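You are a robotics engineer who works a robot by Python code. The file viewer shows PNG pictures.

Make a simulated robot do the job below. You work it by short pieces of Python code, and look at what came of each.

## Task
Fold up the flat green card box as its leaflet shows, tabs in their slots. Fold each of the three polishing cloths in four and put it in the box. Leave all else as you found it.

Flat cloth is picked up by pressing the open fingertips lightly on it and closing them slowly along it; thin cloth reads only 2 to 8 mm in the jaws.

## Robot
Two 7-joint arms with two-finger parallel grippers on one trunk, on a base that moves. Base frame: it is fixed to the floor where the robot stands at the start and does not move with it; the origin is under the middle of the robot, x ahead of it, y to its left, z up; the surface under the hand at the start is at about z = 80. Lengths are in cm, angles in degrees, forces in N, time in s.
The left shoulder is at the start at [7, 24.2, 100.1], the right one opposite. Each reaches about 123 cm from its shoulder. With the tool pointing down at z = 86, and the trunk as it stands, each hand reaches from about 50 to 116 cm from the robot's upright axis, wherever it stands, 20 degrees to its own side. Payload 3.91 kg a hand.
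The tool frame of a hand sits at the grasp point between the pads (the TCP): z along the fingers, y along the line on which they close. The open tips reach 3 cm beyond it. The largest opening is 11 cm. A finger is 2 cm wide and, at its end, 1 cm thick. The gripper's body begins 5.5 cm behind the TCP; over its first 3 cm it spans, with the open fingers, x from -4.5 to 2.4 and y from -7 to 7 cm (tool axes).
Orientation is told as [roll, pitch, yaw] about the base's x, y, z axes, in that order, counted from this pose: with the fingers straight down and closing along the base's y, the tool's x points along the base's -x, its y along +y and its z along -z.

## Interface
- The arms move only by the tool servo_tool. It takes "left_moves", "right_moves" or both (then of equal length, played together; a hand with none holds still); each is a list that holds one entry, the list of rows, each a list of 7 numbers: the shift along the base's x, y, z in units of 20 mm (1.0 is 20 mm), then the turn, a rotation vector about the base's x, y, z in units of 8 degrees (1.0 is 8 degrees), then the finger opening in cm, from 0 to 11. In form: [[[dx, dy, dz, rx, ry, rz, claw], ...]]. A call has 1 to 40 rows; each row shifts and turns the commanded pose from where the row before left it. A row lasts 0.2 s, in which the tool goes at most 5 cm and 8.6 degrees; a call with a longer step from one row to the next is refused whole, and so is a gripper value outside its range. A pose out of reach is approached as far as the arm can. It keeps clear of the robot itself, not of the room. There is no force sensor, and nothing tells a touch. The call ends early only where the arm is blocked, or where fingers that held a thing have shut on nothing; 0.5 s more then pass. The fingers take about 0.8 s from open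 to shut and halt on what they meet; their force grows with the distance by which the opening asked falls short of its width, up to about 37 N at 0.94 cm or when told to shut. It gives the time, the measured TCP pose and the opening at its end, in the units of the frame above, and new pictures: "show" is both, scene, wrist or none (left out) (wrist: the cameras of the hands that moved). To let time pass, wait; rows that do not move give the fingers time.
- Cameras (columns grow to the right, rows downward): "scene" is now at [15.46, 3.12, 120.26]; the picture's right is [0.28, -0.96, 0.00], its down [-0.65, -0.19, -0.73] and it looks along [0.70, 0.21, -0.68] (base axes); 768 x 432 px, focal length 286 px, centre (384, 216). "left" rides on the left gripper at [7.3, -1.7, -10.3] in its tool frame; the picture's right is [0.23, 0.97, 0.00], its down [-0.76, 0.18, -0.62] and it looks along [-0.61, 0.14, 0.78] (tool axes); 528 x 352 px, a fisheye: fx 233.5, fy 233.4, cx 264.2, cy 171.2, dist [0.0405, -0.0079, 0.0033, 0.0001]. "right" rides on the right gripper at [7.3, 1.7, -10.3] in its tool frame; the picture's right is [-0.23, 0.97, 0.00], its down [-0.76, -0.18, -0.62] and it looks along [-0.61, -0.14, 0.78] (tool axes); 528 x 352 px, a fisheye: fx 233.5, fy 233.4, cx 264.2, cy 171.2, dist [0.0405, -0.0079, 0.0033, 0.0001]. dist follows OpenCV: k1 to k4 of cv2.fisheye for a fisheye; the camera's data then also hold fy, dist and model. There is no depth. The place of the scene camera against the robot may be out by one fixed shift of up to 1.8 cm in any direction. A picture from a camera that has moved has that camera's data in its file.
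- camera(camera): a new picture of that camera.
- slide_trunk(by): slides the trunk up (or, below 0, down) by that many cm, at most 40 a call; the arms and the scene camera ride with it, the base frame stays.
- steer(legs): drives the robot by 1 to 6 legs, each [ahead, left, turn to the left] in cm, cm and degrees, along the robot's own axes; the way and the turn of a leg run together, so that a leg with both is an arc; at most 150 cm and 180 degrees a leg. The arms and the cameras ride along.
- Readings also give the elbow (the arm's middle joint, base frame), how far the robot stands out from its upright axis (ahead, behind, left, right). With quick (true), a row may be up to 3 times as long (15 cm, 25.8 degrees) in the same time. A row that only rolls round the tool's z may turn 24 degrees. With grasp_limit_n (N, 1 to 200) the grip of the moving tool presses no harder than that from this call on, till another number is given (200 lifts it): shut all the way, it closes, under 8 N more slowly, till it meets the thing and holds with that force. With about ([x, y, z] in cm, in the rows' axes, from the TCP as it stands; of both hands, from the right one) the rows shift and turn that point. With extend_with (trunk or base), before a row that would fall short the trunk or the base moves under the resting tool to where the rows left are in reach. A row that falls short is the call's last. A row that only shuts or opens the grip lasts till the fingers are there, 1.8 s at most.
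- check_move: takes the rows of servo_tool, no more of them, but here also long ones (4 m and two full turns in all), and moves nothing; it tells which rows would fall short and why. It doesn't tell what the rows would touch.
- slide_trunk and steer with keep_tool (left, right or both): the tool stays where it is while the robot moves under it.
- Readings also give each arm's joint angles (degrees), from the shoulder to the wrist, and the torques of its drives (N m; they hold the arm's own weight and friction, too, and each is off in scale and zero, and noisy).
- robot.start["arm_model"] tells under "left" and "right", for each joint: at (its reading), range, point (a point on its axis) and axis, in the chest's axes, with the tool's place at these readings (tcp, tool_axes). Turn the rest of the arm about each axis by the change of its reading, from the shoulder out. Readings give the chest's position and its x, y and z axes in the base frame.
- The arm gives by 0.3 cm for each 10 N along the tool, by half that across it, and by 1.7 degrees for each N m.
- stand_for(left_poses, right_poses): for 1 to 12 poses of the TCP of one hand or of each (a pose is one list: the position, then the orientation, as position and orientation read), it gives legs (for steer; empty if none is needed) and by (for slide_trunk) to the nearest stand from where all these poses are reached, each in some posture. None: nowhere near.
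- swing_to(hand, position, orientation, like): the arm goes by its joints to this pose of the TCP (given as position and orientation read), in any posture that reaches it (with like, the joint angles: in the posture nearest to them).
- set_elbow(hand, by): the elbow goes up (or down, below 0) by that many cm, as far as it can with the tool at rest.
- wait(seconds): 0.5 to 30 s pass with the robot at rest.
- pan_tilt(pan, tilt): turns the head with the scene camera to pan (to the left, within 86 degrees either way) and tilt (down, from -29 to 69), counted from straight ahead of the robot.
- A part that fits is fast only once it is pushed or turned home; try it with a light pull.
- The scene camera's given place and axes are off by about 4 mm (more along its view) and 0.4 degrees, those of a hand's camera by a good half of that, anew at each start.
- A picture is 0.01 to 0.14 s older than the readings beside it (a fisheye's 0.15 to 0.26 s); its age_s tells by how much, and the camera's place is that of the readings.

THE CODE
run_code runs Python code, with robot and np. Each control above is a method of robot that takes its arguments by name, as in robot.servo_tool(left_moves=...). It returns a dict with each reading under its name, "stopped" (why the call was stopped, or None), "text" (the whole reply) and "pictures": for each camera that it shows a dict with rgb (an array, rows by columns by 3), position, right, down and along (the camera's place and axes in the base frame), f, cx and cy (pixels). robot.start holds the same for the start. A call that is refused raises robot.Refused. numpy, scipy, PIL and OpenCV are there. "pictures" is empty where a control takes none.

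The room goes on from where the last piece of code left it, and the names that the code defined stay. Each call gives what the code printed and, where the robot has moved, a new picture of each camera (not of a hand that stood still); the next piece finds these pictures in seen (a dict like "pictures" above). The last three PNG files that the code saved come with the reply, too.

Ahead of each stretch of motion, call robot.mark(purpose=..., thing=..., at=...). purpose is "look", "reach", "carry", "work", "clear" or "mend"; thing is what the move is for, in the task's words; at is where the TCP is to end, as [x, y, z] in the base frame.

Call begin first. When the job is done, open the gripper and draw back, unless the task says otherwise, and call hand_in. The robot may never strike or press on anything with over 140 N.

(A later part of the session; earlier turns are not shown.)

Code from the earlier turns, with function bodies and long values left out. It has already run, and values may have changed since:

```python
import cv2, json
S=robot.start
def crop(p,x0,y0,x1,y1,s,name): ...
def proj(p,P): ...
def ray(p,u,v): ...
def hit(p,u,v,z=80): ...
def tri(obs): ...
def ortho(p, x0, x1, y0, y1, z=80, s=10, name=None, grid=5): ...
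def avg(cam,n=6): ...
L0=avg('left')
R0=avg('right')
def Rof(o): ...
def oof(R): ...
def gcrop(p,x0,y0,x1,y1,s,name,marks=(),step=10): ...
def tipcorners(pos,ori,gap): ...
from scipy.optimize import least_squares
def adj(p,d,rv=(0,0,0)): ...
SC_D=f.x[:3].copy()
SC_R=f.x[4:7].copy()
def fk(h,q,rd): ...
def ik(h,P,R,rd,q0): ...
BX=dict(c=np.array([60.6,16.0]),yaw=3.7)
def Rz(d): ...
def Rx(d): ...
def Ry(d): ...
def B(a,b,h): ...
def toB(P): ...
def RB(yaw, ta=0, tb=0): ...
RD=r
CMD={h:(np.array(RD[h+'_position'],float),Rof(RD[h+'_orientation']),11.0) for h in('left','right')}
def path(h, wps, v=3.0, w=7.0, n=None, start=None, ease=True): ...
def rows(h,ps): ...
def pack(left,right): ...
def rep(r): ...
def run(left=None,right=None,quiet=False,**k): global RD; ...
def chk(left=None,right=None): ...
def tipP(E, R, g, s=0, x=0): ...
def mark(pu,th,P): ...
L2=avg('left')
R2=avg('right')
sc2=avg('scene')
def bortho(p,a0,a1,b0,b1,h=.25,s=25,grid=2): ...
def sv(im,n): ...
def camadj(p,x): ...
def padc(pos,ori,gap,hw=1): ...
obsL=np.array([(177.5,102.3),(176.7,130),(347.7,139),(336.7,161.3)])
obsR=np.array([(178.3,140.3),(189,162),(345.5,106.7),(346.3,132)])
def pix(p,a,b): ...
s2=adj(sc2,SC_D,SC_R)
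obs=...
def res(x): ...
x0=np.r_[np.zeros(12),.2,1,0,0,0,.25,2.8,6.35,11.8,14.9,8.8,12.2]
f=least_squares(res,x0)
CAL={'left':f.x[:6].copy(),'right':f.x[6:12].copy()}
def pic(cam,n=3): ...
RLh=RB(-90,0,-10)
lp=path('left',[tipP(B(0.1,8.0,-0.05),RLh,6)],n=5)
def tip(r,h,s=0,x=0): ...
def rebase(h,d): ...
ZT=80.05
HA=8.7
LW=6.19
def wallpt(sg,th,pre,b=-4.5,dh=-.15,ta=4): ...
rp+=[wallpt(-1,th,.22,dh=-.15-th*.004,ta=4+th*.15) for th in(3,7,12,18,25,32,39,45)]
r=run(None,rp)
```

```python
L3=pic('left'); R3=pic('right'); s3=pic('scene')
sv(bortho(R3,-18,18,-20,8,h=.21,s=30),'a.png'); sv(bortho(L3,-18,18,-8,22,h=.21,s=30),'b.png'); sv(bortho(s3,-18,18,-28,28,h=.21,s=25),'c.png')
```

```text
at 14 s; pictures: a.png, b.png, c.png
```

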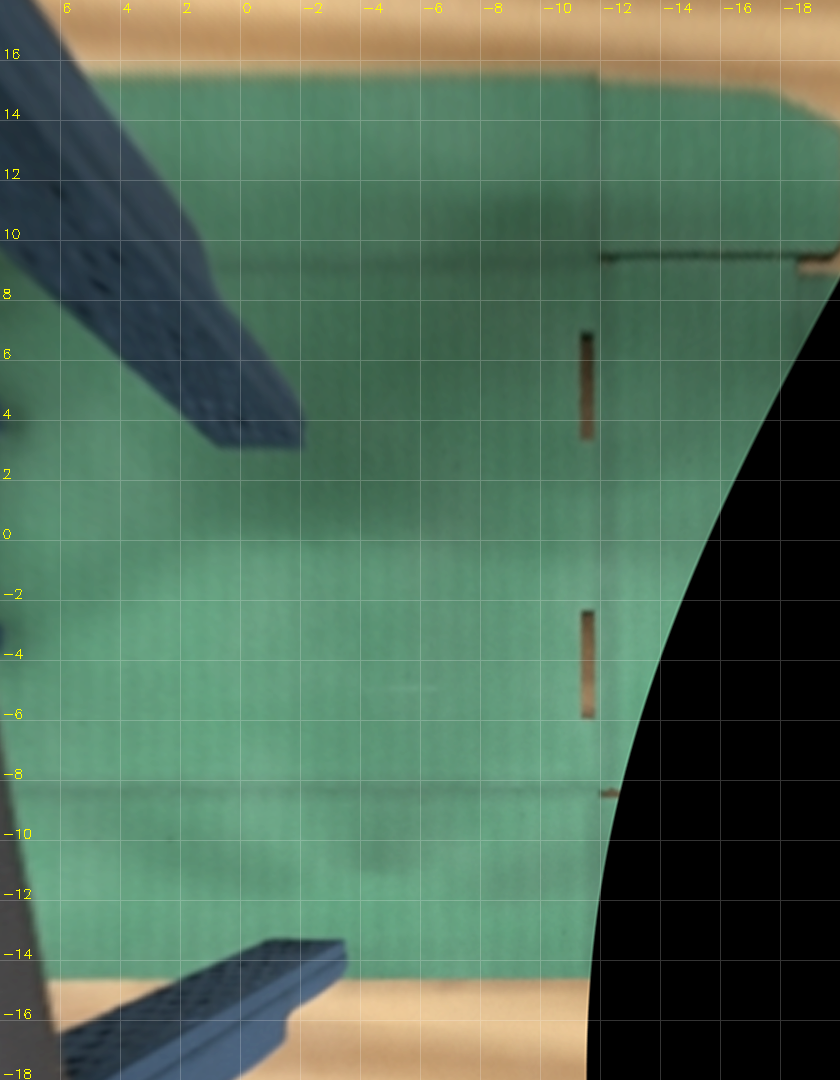

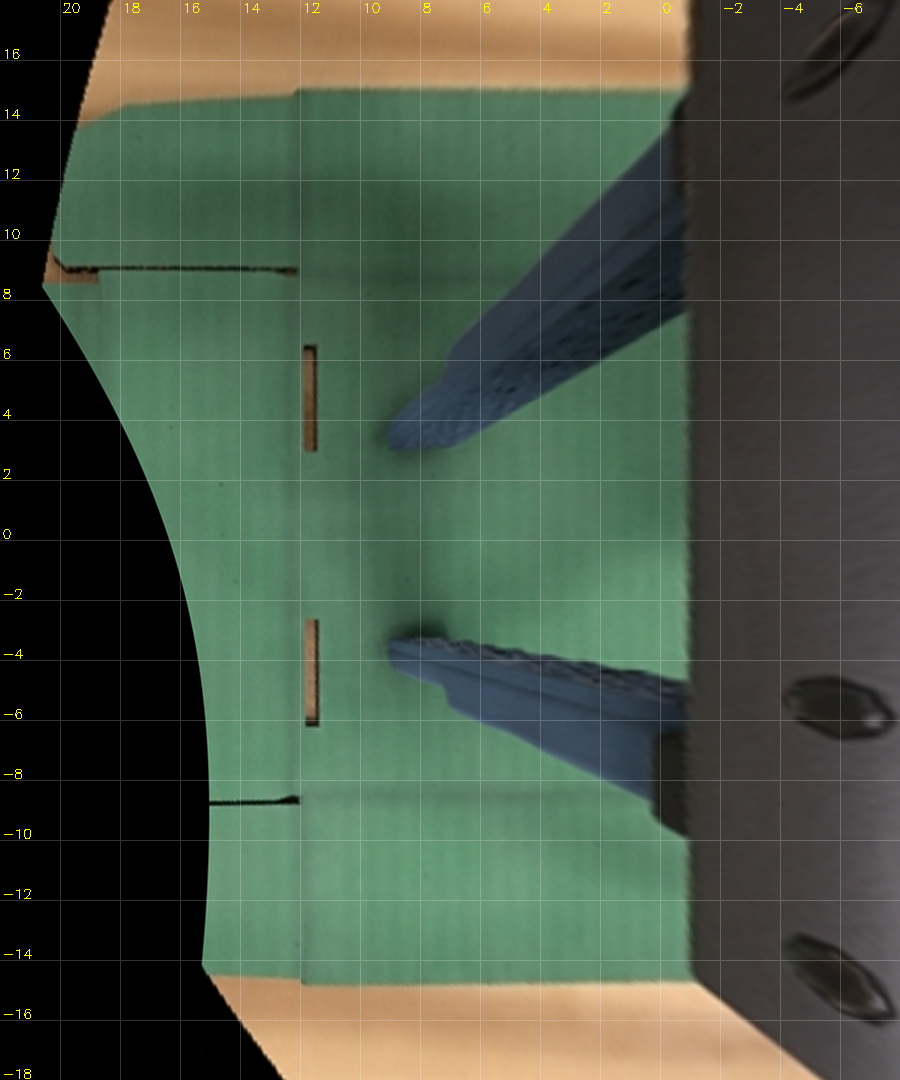

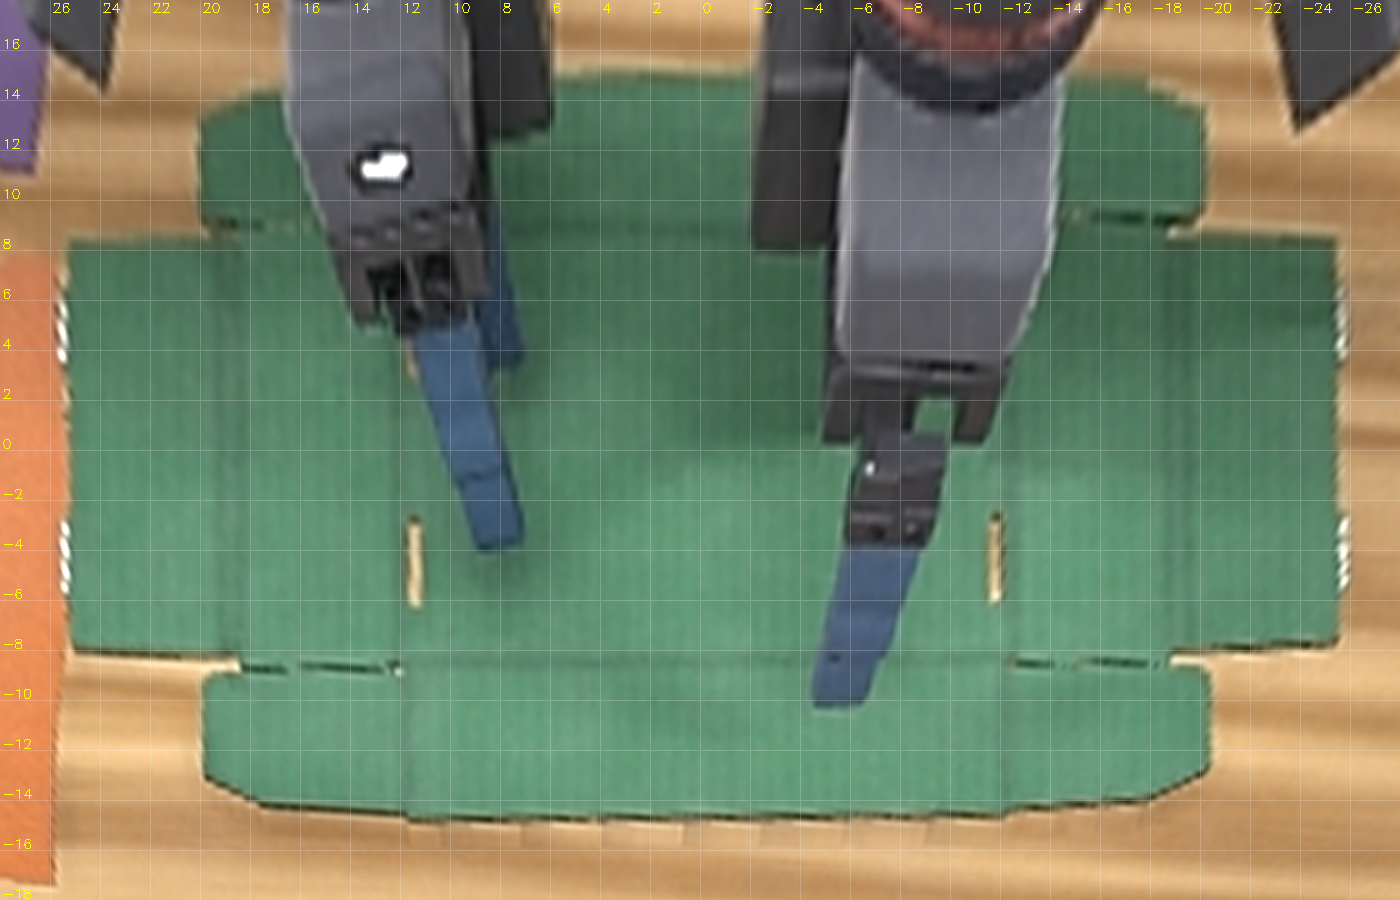

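```python
BX['c']=B(.17,0,0)[:2]; BX['yaw']+=.55
def wallpt(sg,th,pre,b=-3.5,dh=-.2,ta=2.5):
    t=np.radians(th)
    return tipP(B(sg*(HA+LW*np.cos(t)-.11-pre),b,.1+LW*np.sin(t)+dh),RB(90,-sg*ta),11,-sg)
rp=path('right',[tipP(B(-15.4,-3.5,1.2),RB(90,2.5),11,1),tipP(B(-15.4,-3.5,-.1),RB(90,2.5),11,1)],n=6)
P,R,g=CMD['left']; lp=path('left',[(P+[0,0,-.35],R,g)],n=6)
rp+=[wallpt(-1,0,0),wallpt(-1,0,.3),wallpt(-1,0,.55)]
mark('mend','near long wall of the green card box: pad against its edge again',rp[-1][0])
r=run(lp,rp); print(tip(r,'right',1),tip(r,'left'))
p=pic('right'); gcrop(p,280,60,440,200,8,'a.png')
```

```text
left at [59.97 24.86 83.38] box [-0.16  8.76  3.33] ori [0.1, -10.1, -85.9] gap 6.05 err [0.07 0.14 0.77] [-0.1 -0.1  0.3] 
   tq [30.13, -8.57, 9.15, 2.28, 0.32, -0.54, -0.63] q [101.5, 44.2, -100.3, 121.5, 97.1, -73.8, -10.0]
right at [51.91 11.88 83.23] box [-9.18 -3.57  3.18] ori [-1.6, 0.1, 94.8] gap 11.0 err [-0.31 -0.09  0.04] [-0.2  0.9  0.4] 
   tq [36.03, 0.56, 21.74, -5.29, -2.19, 1.43, 0.3] q [92.6, 37.6, -89.3, 128.8, 91.1, -90.5, -3.5]
t 16.1 stopped None
[-14.5933275   -3.61253094   0.02760544] [-0.15313749  8.23812189  0.37649496]
at 16 s; pictures: scene, right, a.png
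```

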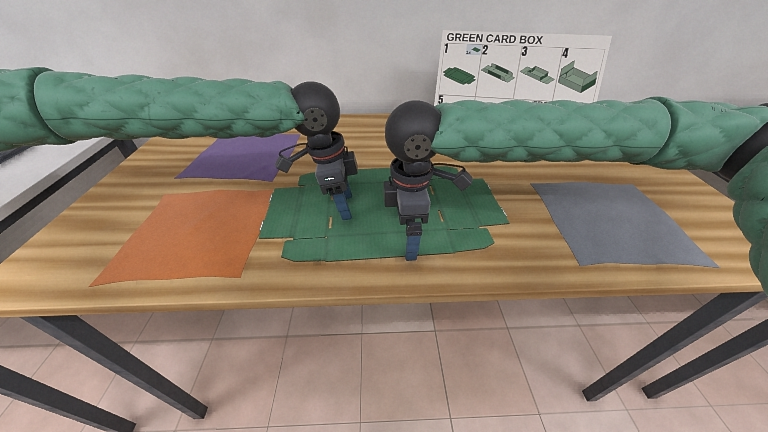

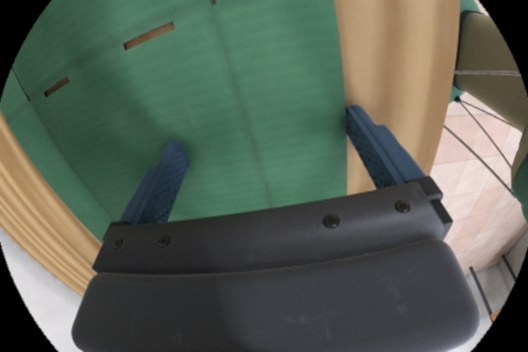

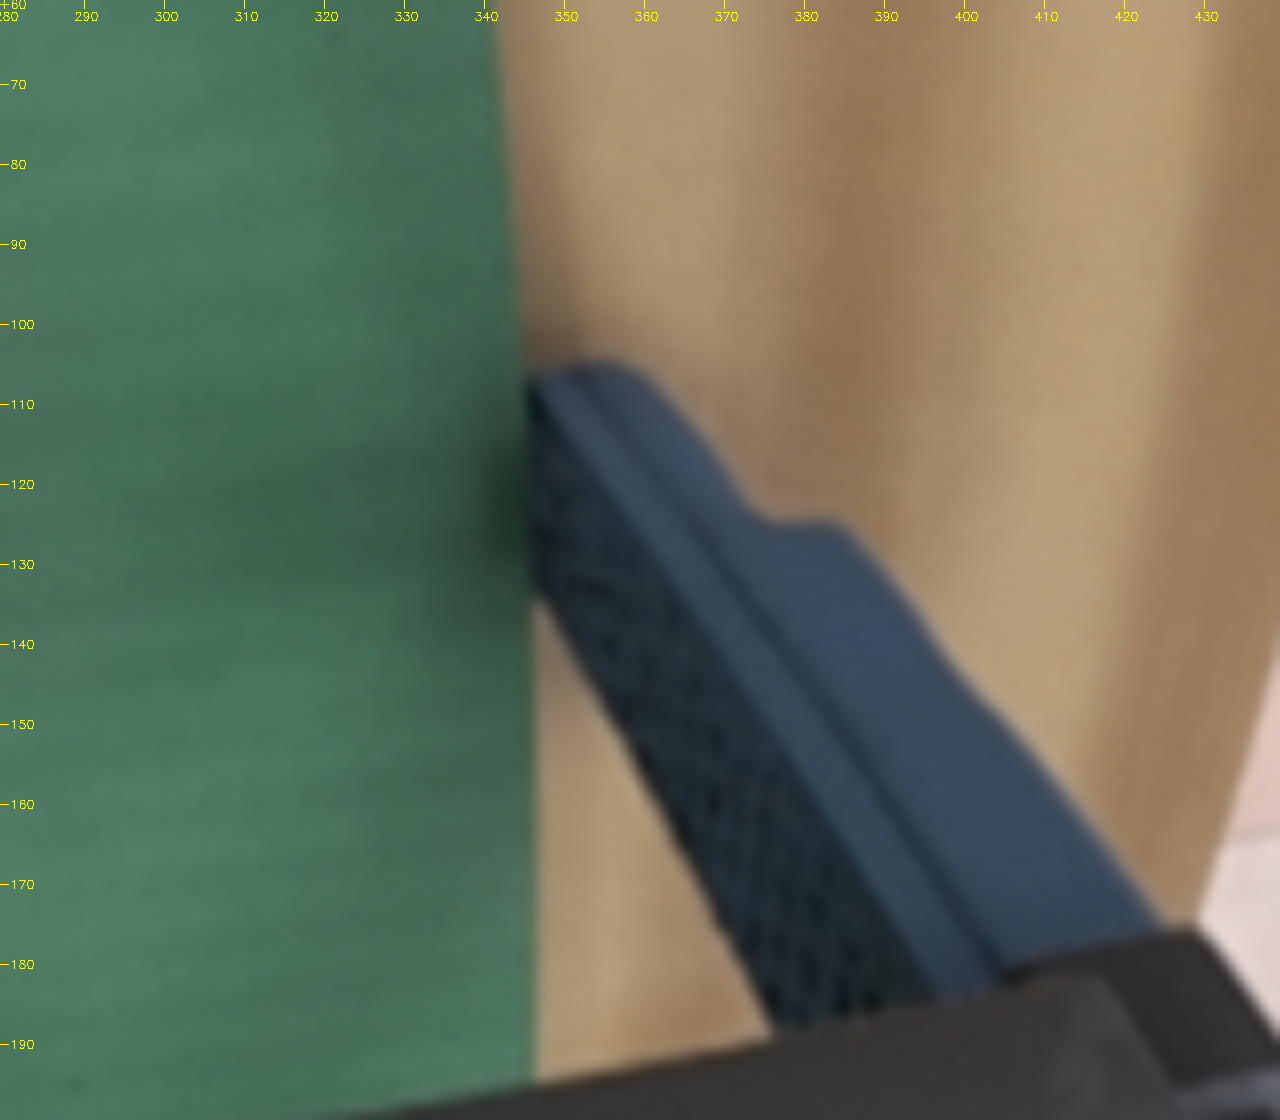

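```python
rp=[wallpt(-1,th,.58,ta=2.5+th*.1) for th in(1,2.5,4.5,7,10,13,16)]
mark('work','near long wall of the green card box: fold up',rp[-1][0])
r=run(None,rp); print(tip(r,'right',1),tip(r,'left'))
p=pic('right'); gcrop(p,280,60,440,200,8,'a.png')
```

```text
left at [60.04 24.86 83.38] box [-0.09  8.76  3.33] ori [0.1, -10.0, -85.9] gap 6.05 err [0.14 0.14 0.77] [ 0.  -0.1  0.3] 
   tq [28.88, -9.59, 8.33, 3.97, 0.5, -0.15, -0.65] q [101.6, 44.2, -100.3, 121.5, 97.1, -73.9, -10.0]
right at [52.19 11.83 84.93] box [-8.9  -3.64  4.88] ori [-3.9, 0.4, 94.8] gap 11.0 err [-0.2  -0.15 -0.11] [-0.4  0.2  0.4] 
   tq [38.85, -0.99, 23.65, -6.18, -2.12, 1.66, 0.38] q [93.9, 37.6, -88.5, 129.3, 90.6, -91.2, -3.0]
t 17.8 stopped None
[-14.18693149  -3.700672     1.51294512] [-0.08331667  8.23795587  0.37558124]
at 18 s; pictures: scene, right, a.png
```

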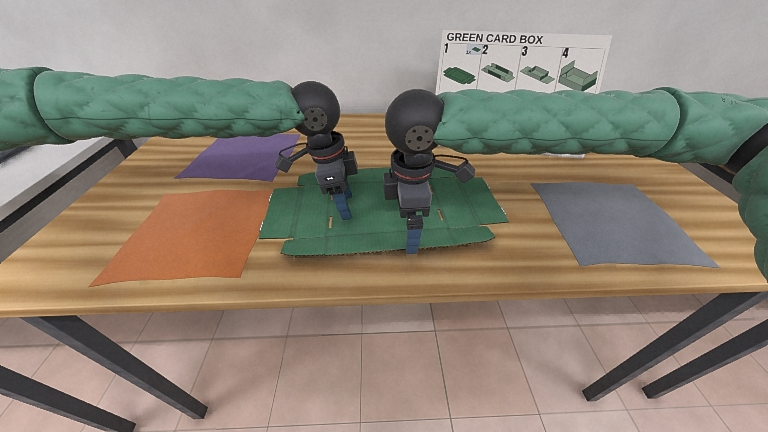

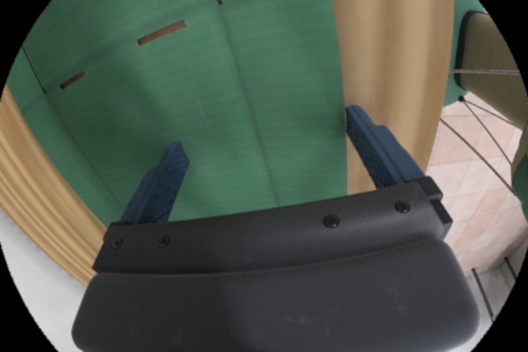

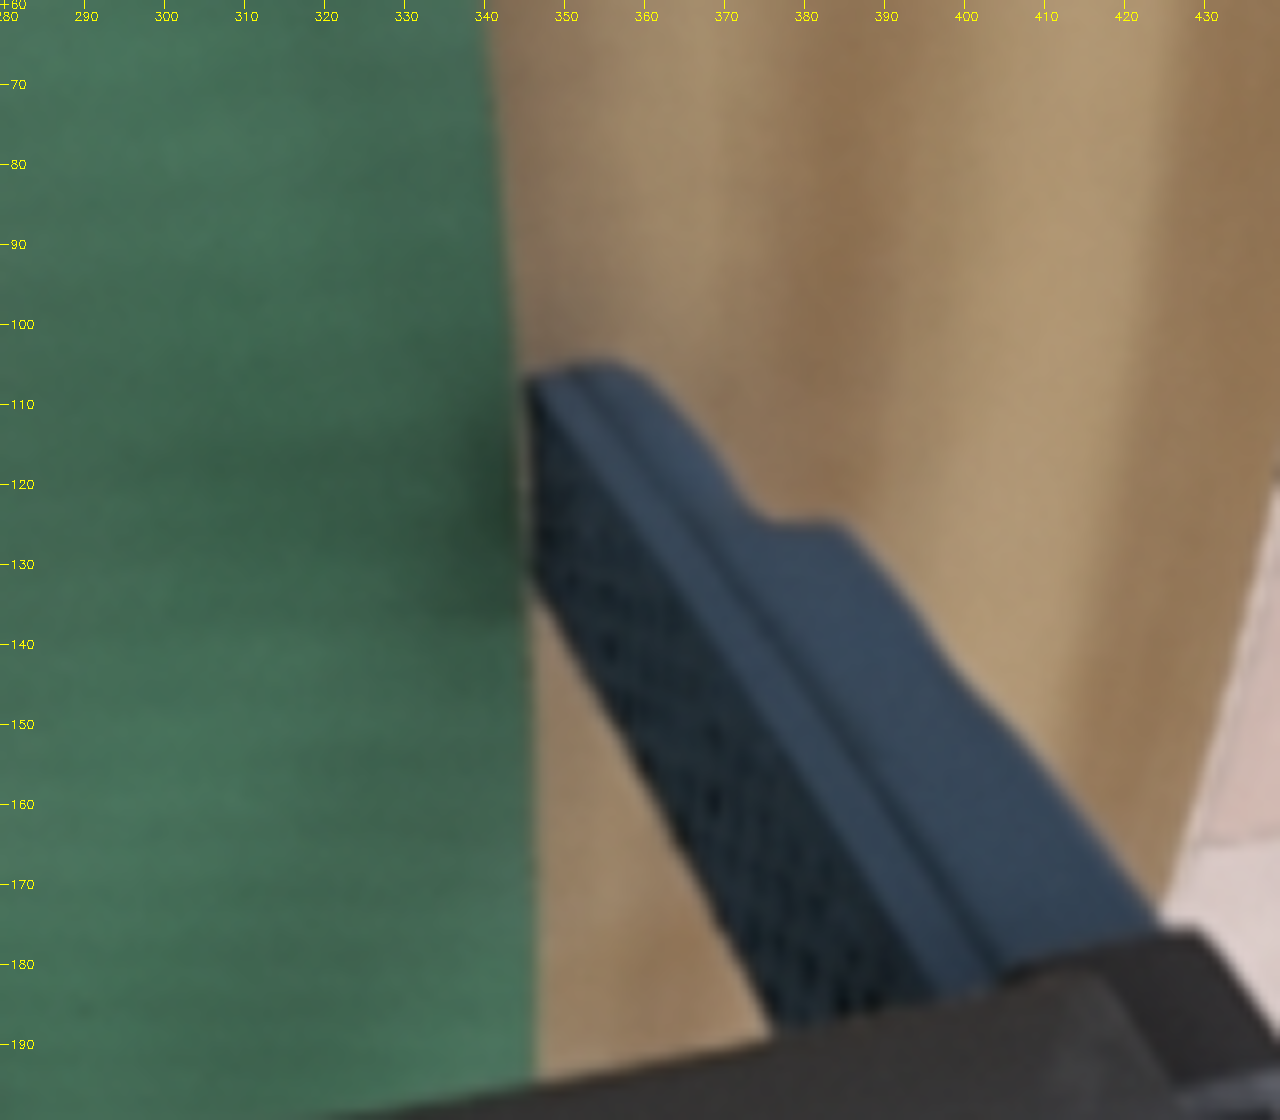

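```python
rp=[wallpt(-1,th,pre,ta=ta) for th,pre,ta in((21,.58,6),(28,.55,9),(35,.55,12),(42,.55,15))]
rp+=[tipP(B(a,-3.5,h),RB(90,15),11,1) for a,h in((-12.0,4.35),(-11.1,4.5),(-10.0,4.5),(-8.9,4.4),(-7.9,4.3),(-7.2,4.2),(-6.95,4.15),(-6.95,4.15))]
mark('work','near long wall of the green card box: fold up',rp[-1][0])
r=run(None,rp); print(tip(r,'right',1),tip(r,'left'))
La=pic('left'); Ra=pic('right'); sv(La['rgb'],'a.png'); sv(Ra['rgb'],'b.png')
rp=path('right',[tipP(B(-10.6,-3.5,4.6),RB(90,8),11,1)],n=3)
mark('clear','near long wall of the green card box',rp[-1][0])
r=run(None,rp); Lb=pic('left'); sv(Lb['rgb'],'c.png')
```

```text
left at [60.05 24.86 83.37] box [-0.08  8.76  3.32] ori [0.1, -10.1, -86.0] gap 6.05 err [0.15 0.14 0.76] [-0.1 -0.1  0.2] 
   tq [29.32, -7.9, 8.57, 3.85, 0.55, -0.54, -0.41] q [101.5, 44.2, -100.3, 121.6, 97.0, -73.7, -10.0]
right at [58.69 12.46 88.58] box [-2.37 -3.5   8.53] ori [-14.8, 0.0, 94.4] gap 11.0 err [0.04 0.   0.06] [-0.   0.2  0. ] 
   tq [36.23, -0.88, 20.79, -0.4, -0.53, 0.65, 0.06] q [96.4, 37.1, -87.8, 125.5, 82.5, -90.4, -6.0]
t 20.4 stopped None
[-6.92615649 -3.50574362  4.22457817] [-0.07428725  8.23203588  0.36649496]
left at [60.05 24.85 83.37] box [-0.08  8.75  3.32] ori [0.1, -10.1, -86.0] gap 6.05 err [0.15 0.13 0.76] [-0.1 -0.1  0.2] 
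   tq [29.4, -7.9, 9.36, 4.38, 0.57, -0.59, -0.46] q [101.5, 44.2, -100.3, 121.6, 97.0, -73.7, -10.0]
right at [55.48 12.15 88.46] box [-5.6  -3.57  8.41] ori [-8.0, -0.2, 94.2] gap 11.0 err [-0.02 -0.07  0.07] [ 0.2  0.  -0.2] 
   tq [36.98, -1.5, 19.99, -2.25, -0.32, 0.55, -0.06] q [95.7, 37.4, -86.5, 126.7, 89.4, -91.9, -4.9]
t 21.5 stopped None
at 21 s; pictures: scene, right, a.png, b.png, c.png
```

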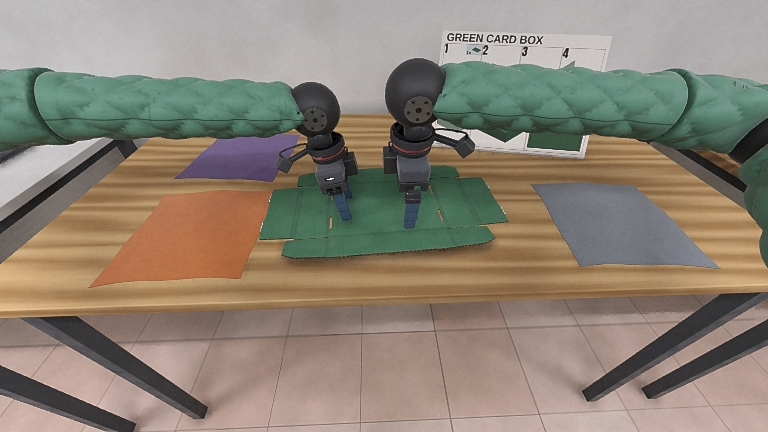

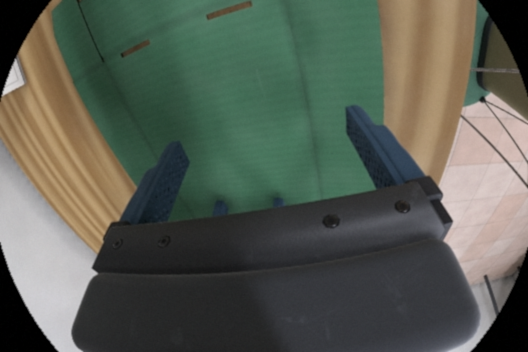

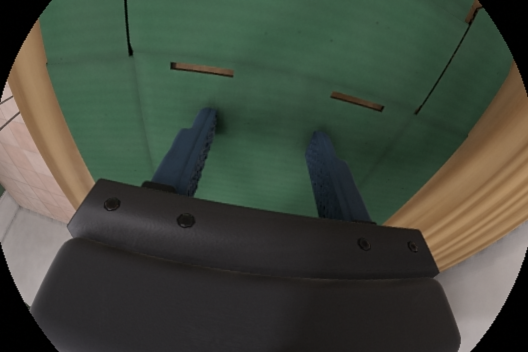

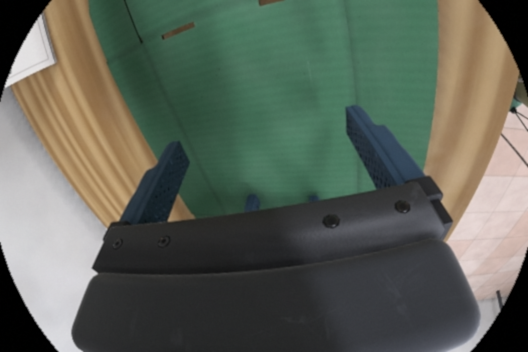

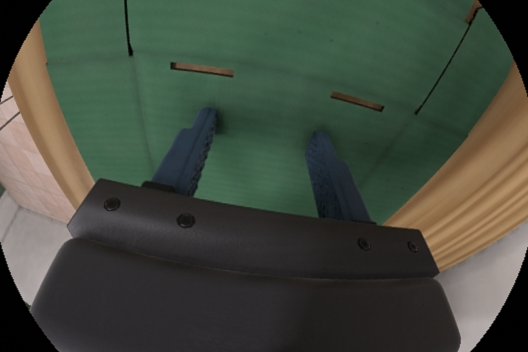

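```python
L3=pic('left'); R3=pic('right'); s3=pic('scene')
sv(bortho(R3,-18,18,-20,8,h=.21,s=30),'a.png'); sv(bortho(L3,-18,18,-8,22,h=.21,s=30),'b.png'); sv(bortho(s3,-18,18,-28,28,h=.21,s=25),'c.png')
print(toB(R3['position']),toB(L3['position']),toB(s3['position']))
```

```text
[ -8.93291487 -10.85889456  18.27681496] [-1.68953168 17.39309094 11.97166085] [-47.99137361   3.64970892  41.06760874]
at 21 s; pictures: a.png, b.png, c.png
```

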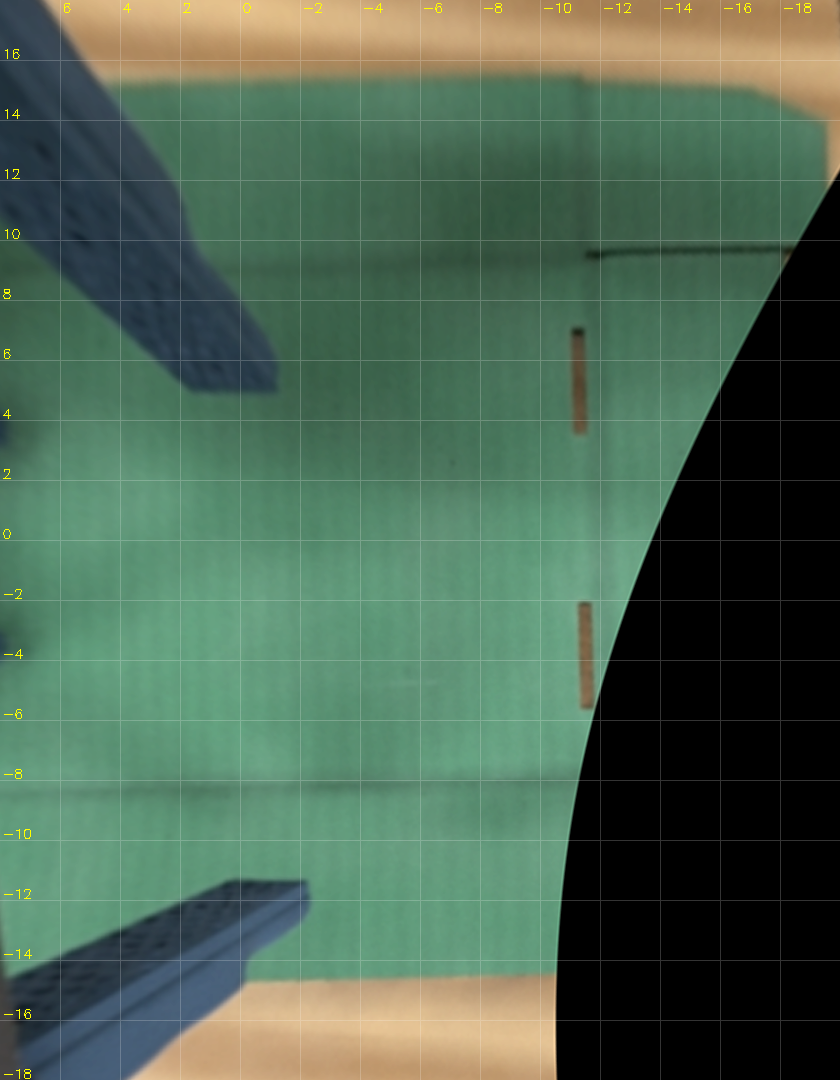

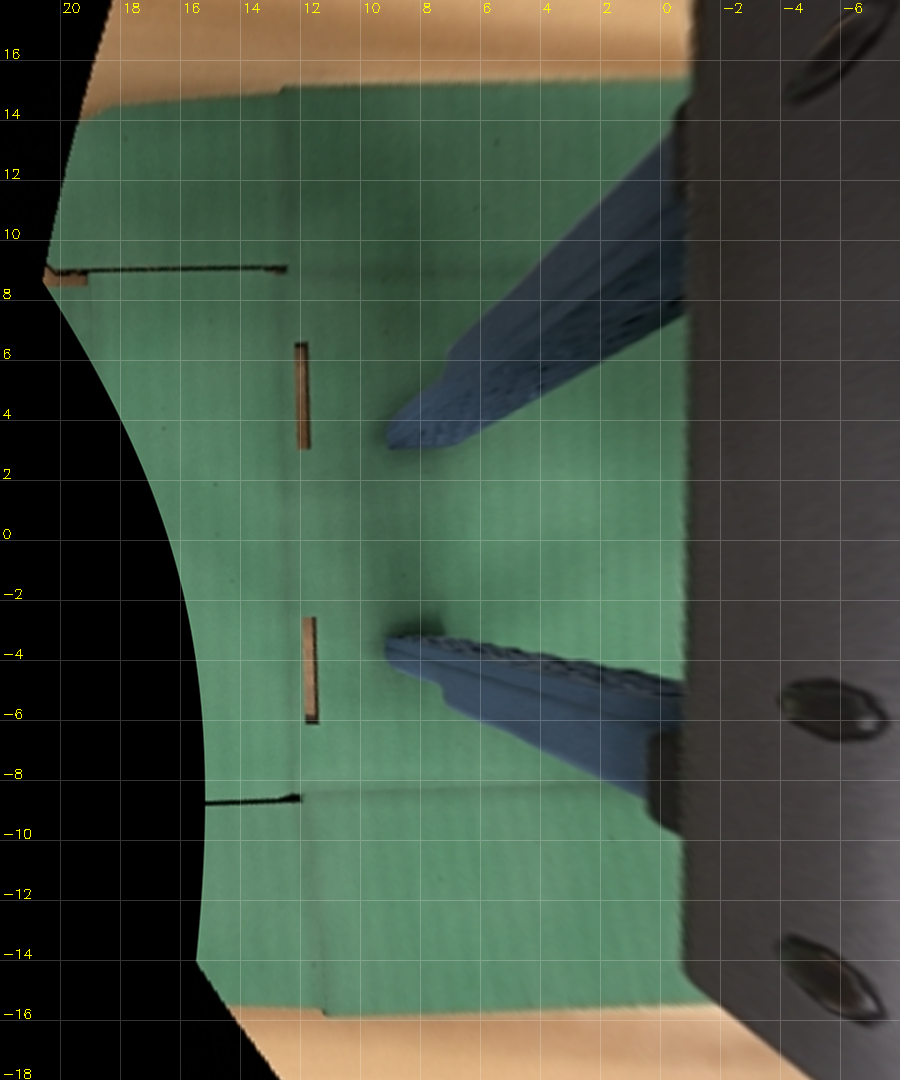

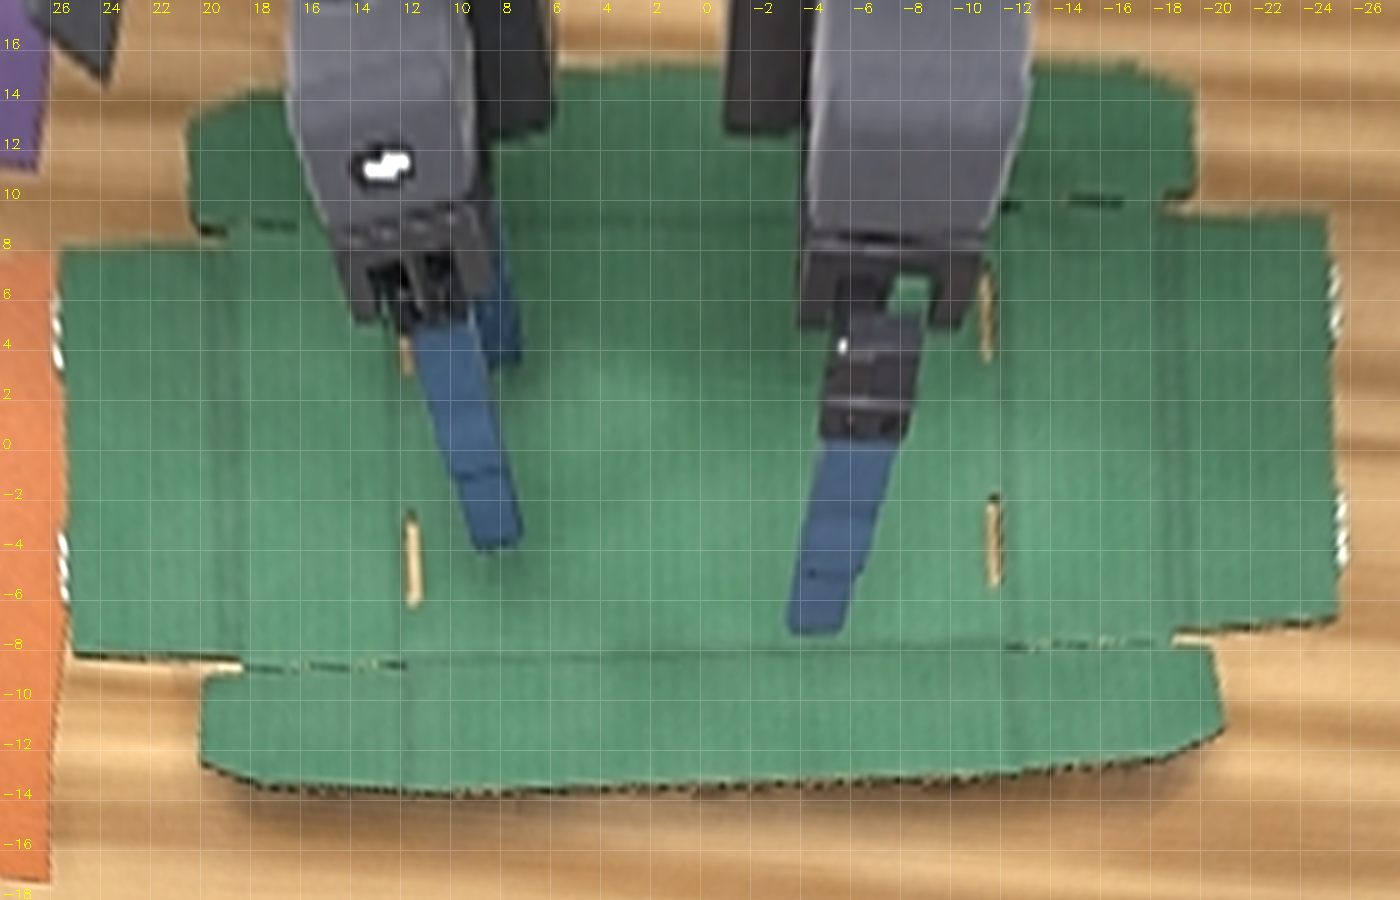

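```python
BX['c']=B(.5,.2,0)[:2]; BX['yaw']+=1.45
def W(sg,a,h,ta,b=-3.7): return tipP(B(sg*a,b,h),RB(90,-sg*ta),11,-sg)
rp=path('right',[W(-1,14.6,3.6,22),W(-1,15.7,1.6,30),W(-1,15.2,.62,30)],n=7,v=2)
# edge at radius 6.2 about the crease; the tip corner goes along with it, lower and lower on the pad
for a,h,ta in((14.5,.62,30),(14.15,.85,30),(13.85,1.4,30),(13.45,1.95,30),(12.85,2.5,30),(12.0,3.0,28),(11.0,3.5,25),(9.9,3.9,21),(8.8,4.15,18),(7.9,4.2,15),(7.3,4.15,15),(7.15,4.12,15)):
    rp.append(W(-1,a,h,ta))
chk(None,rp)
mark('mend','near long wall of the green card box: finger under its edge, fold up',rp[-1][0])
r=run(None,rp); print(tip(r,'right',1),tip(r,'left'))
La=pic('left'); sv(La['rgb'],'a.png')
```

```text
every row is in reach
left at [60.05 24.87 83.37] box [-0.36  8.58  3.32] ori [0.1, -10.1, -86.1] gap 6.05 err [0.15 0.15 0.76] [-0.1 -0.1  0.1] 
   tq [29.56, -7.56, 8.92, 3.85, 0.58, -0.59, -0.44] q [101.5, 44.2, -100.3, 121.5, 97.0, -73.8, -10.2]
right at [58.96 12.39 88.64] box [-2.71 -3.73  8.59] ori [-14.3, -0.1, 96.1] gap 11.0 err [-0.09 -0.03  0.15] [0.  0.7 0.3] 
   tq [34.85, 0.16, 19.83, -4.47, -1.84, 0.72, 0.09] q [96.5, 37.3, -87.9, 124.9, 83.2, -89.7, -8.3]
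t 25.5 stopped None
[-7.29477895 -3.74138355  4.32446473] [-0.37076185  8.05396532  0.36649496]
at 26 s; pictures: scene, right, a.png
```

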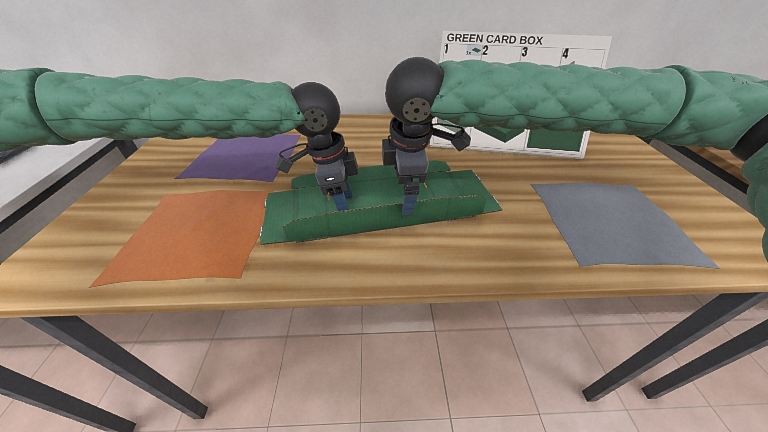

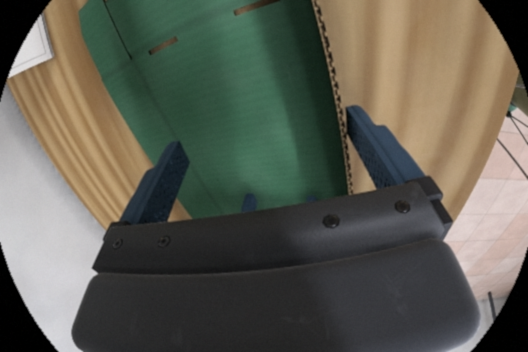

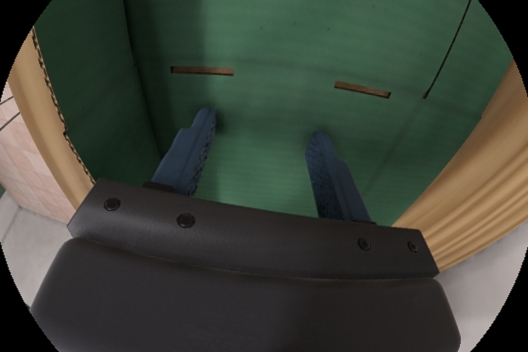

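```python
def boxlines(st):
    # st: angles of near, far wall; ears (near/far, left/right); ends: (outer, roll, inner) for left and right
    out=[]
    out.append([(-8.7,-12.25,.21),(8.7,-12.25,.21),(8.7,12.25,.21),(-8.7,12.25,.21),(-8.7,-12.25,.21)])
    for sa in(-1,1):
        for sb in(-1,1):
            out.append([(sa*2.8,sb*11.38,.21),(sa*6.37,sb*11.38,.21),(sa*6.37,sb*11.84,.21),(sa*2.8,sb*11.84,.21),(sa*2.8,sb*11.38,.21)])
    for sa,k in((-1,'n'),(1,'f')):
        t=np.radians(st.get(k,0)); u=np.array([sa*np.cos(t),0,np.sin(t)]); nn=np.array([-sa*np.sin(t),0,np.cos(t)]); o=np.array([sa*8.7,0,.15]); e=np.array([0,1.,0])
        out.append([o-12.05*e,o-12.05*e+6.19*u,o+12.05*e+6.19*u,o+12.05*e])
        for sb,kk in((1,'l'),(-1,'r')):
            p=np.radians(st.get(k+kk,0)); d=sb*e*np.cos(p)+nn*np.sin(p); c=o+sb*12.05*e
            out.append([c+5.95*u,c+5.75*u+5.7*d,c+4.5*u+8.05*d,c+.6*u+8.05*d,c+.25*u+7.7*d,c+.25*u])
    for sb,k in((1,'L'),(-1,'R')):
        an=np.radians(np.cumsum(st.get(k,(0,0,0)))); p=np.array([0,sb*12.25,.15]); ea=np.array([1.,0,0])
        for ln,w,t in zip((6.35,.7,6.0),(8.75,8.3,8.25),an):
            q=p+ln*np.array([0,sb*np.cos(t),np.sin(t)]); out.append([p-w*ea,q-w*ea,q+w*ea,p+w*ea]); p=q
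    return out
def over(p,st,s=2,box=None,gain=1.4):
    x0,y0,x1,y1=box or (0,0,p['rgb'].shape[1],p['rgb'].shape[0])
    im=cv2.resize(np.clip(p['rgb'][y0:y1,x0:x1].astype(float)*gain,0,255).astype(np.uint8),None,fx=s,fy=s,interpolation=cv2.INTER_CUBIC); ov=im.copy()
    for ln in boxlines(st):
        for a,b in zip(ln,ln[1:]):
            P=np.array([B(*(np.array(a)+(np.array(b)-np.array(a))*t)) for t in np.linspace(0,1,12)])
            uv=(proj(p,P)-[x0,y0]+.5)*s
            cv2.polylines(ov,[np.round(uv).astype(np.int32)],False,(255,60,255),1,cv2.LINE_AA)
    return cv2.addWeighted(ov,.7,im,.3,0)
def slots(p):
    # centres (box frame) of the slots that this picture shows
    s=20; H=W_=int(36*s)
    A,Bb=np.meshgrid(18-(np.arange(H)+.5)/s,18-(np.arange(W_)+.5)/s,indexing='ij')
    uv=proj(p,np.stack([A,Bb,np.full_like(A,.15)],-1)@Rz(BX['yaw']).T+np.r_[BX['c'],ZT]).astype(np.float32)
    im=cv2.remap(p['rgb'],uv[...,0],uv[...,1],cv2.INTER_LINEAR).astype(float)
    m=((im[...,0]>im[...,1]*.9)&(im[...,0]>im[...,2]*1.1)&(im.sum(-1)>50)).astype(np.uint8)
    n,lab,stt,cen=cv2.connectedComponentsWithStats(m); out=[]
    for i in range(1,n):
        hh,ww=stt[i,3]/s,stt[i,2]/s
        if 2.9<hh<4.0 and .2<ww<1.1: out.append((round(18-(cen[i,1]+.5)/s,2),round(18-(cen[i,0]+.5)/s,2),round(hh,2)))
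    return out
def fitbox(ps,apply=True):
    ob=[]
    for p in ps:
        sl=slots(p); print('slots',sl); ob+=[(np.array(o[:2]),1. if p.get('model') else .5) for o in sl if abs(abs(o[0])-4.6)<3 and abs(abs(o[1])-11.6)<2.5]
    def rs(x): return np.concatenate([w*((Rz(x[2])@np.array([np.sign(o[0])*4.585,np.sign(o[1])*11.61,0]))[:2]+x[:2]-o) for o,w in ob])
    f=least_squares(rs,[0,0,0]); print('shift',np.round(f.x,2),'res',np.round(f.fun,2))
    if apply: BX['c']=B(f.x[0],f.x[1],0)[:2]; BX['yaw']+=f.x[2]; print(BX)
L3=pic('left'); R3=pic('right'); s3=pic('scene')
fitbox([L3,R3,s3])
ST=dict(n=90)
sv(over(L3,ST),'a.png'); sv(over(R3,ST),'b.png'); sv(over(s3,ST,5,(245,140,525,270)),'c.png')
print(tip(RD,'right',1))
```

```text
slots [(np.float64(4.51), np.float64(12.43), np.float64(3.55)), (np.float64(-4.55), np.float64(11.49), np.float64(3.5))]
slots [(np.float64(7.06), np.float64(-10.64), np.float64(3.3)), (np.float64(-1.73), np.float64(-11.5), np.float64(3.4))]
slots [(np.float64(6.89), np.float64(-10.85), np.float64(3.35))]
shift [1.31 0.43 6.43] res [ 0.05  0.05 -0.   -0.04  0.1   0.05 -0.22 -0.12  0.14  0.13]
{'c': array([62.53055772, 16.92940966]), 'yaw': np.float64(12.238153654567196)}
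[-9.01314769 -3.18133774  4.32446473]
at 26 s; pictures: a.png, b.png, c.png
```

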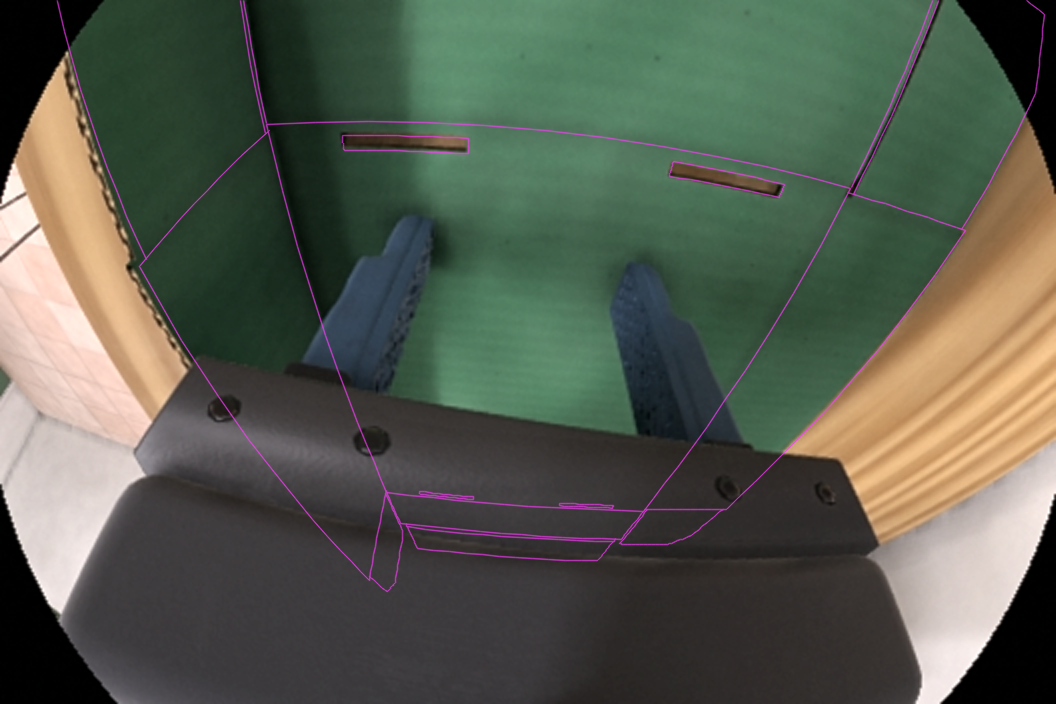

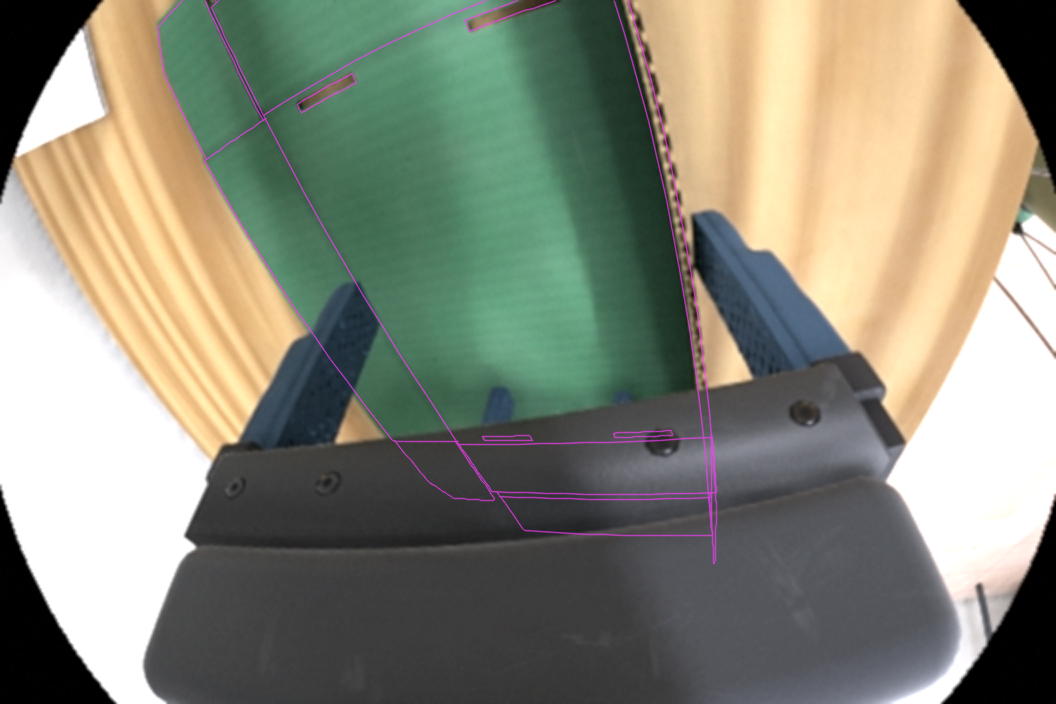

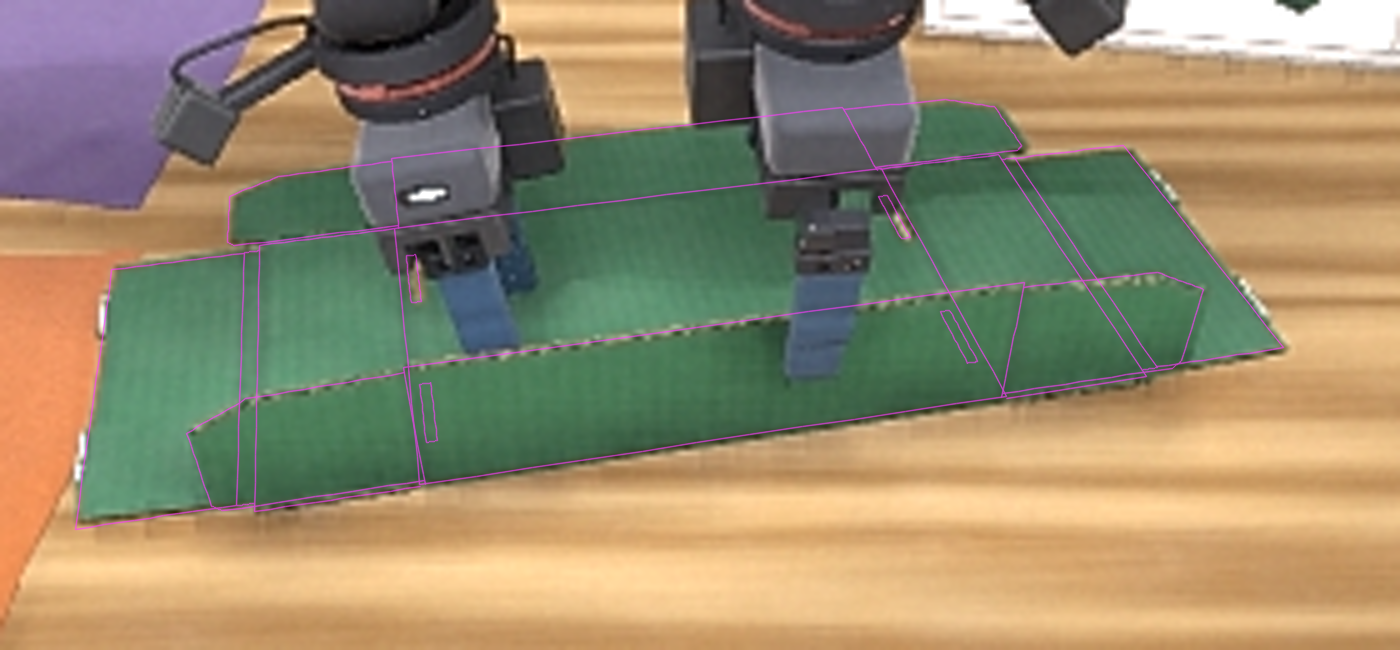

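```python
P,R,g=CMD['left']; lp=path('left',[(P+[0,0,-.25],R,g)],n=2)
def WA(sg,th,rad,ta,b,pre=.0):
    # fingertip corner on the wall's outer face, at radius rad, wall at angle th
    t=np.radians(th); a=HA+rad*np.cos(t)+.2*np.sin(t)-.11-pre; h=.15+rad*np.sin(t)-.2*np.cos(t)
    return W(sg,a,h,ta,b)
rp=[W(-1,9.1,4.7,14,-2.9),W(-1,9.1,5.3,13,-2.6)]+[WA(-1,th,5.45,12,-2.5,.2) for th in(92,99,106,112,117,119)]
chk(lp,rp)
mark('work','near long wall of the green card box: set its crease',rp[-1][0])
r=run(lp,rp); print(tip(r,'right',1),tip(r,'left'))
La=pic('left'); Ra=pic('right'); fitbox([La,Ra],False); sv(over(La,dict(n=117)),'a.png')
rp=path('right',[W(-1,8.3,5.3,9,-2.6),W(-1,11.0,5.0,6,-2.8)],n=4)
mark('clear','near long wall of the green card box',rp[-1][0])
r=run(None,rp); L3=pic('left'); R3=pic('right'); s3=pic('scene'); fitbox([L3,R3,s3]); sv(over(L3,ST),'b.png'); sv(over(R3,ST),'c.png')
```

```text
every row is in reach
left at [60.05 24.88 83.37] box [-0.74  8.3   3.32] ori [0.1, -10.1, -86.1] gap 6.05 err [0.15 0.16 1.01] [-0.1 -0.1  0.1] 
   tq [26.42, -7.68, 6.92, 4.29, 0.45, -0.84, -0.51] q [101.4, 44.3, -100.3, 121.5, 97.0, -73.7, -10.2]
right at [61.88 14.18 89.19] box [-1.22 -2.55  9.14] ori [-11.6, -0.2, 102.3] gap 11.0 err [-0.04 -0.06  0.05] [0.1 0.4 0.1] 
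   tq [38.59, -0.85, 23.34, -1.61, -1.45, 1.3, -0.23] q [96.6, 35.0, -87.7, 119.4, 86.2, -88.9, -17.6]
t 27.6 stopped None
[-6.00302414 -2.54007278  5.09537033] [-0.80996735  7.77443306  0.36649496]
slots [(np.float64(4.53), np.float64(11.58), np.float64(3.55))]
slots [(np.float64(4.35), np.float64(-11.61), np.float64(3.45))]
shift [-0.14  0.02 -0.44] res [ 0.    0.01 -0.   -0.01]
left at [60.04 24.88 83.37] box [-0.75  8.3   3.32] ori [0.1, -10.1, -86.1] gap 6.05 err [0.14 0.16 1.01] [-0.1 -0.1  0.1] 
   tq [26.84, -7.53, 6.82, 3.72, 0.3, -0.91, -0.53] q [101.4, 44.3, -100.3, 121.6, 97.0, -73.7, -10.1]
right at [57.43 12.9  88.64] box [-5.84 -2.86  8.59] ori [-6.1, -0.2, 102.2] gap 11.0 err [ 0.02 -0.05  0.03] [ 0.2 -0.1 -0. ] 
   tq [36.4, 0.02, 21.77, -3.55, -0.3, 0.69, -0.05] q [95.9, 36.4, -86.9, 123.3, 91.3, -91.0, -15.2]
t 28.9 stopped None
slots [(np.float64(4.53), np.float64(11.57), np.float64(3.5)), (np.float64(-4.53), np.float64(11.66), np.float64(3.55))]
slots [(np.float64(4.17), np.float64(-11.63), np.float64(3.35))]
slots [(np.float64(4.65), np.float64(-11.84), np.float64(3.75))]
shift [-0.16  0.   -0.77] res [ 0.05 -0.02 -0.06  0.01  0.1  -0.04 -0.19  0.09]
{'c': array([62.37497467, 16.89889267]), 'yaw': np.float64(11.468627994757039)}
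at 29 s; pictures: scene, right, a.png, b.png, c.png
```

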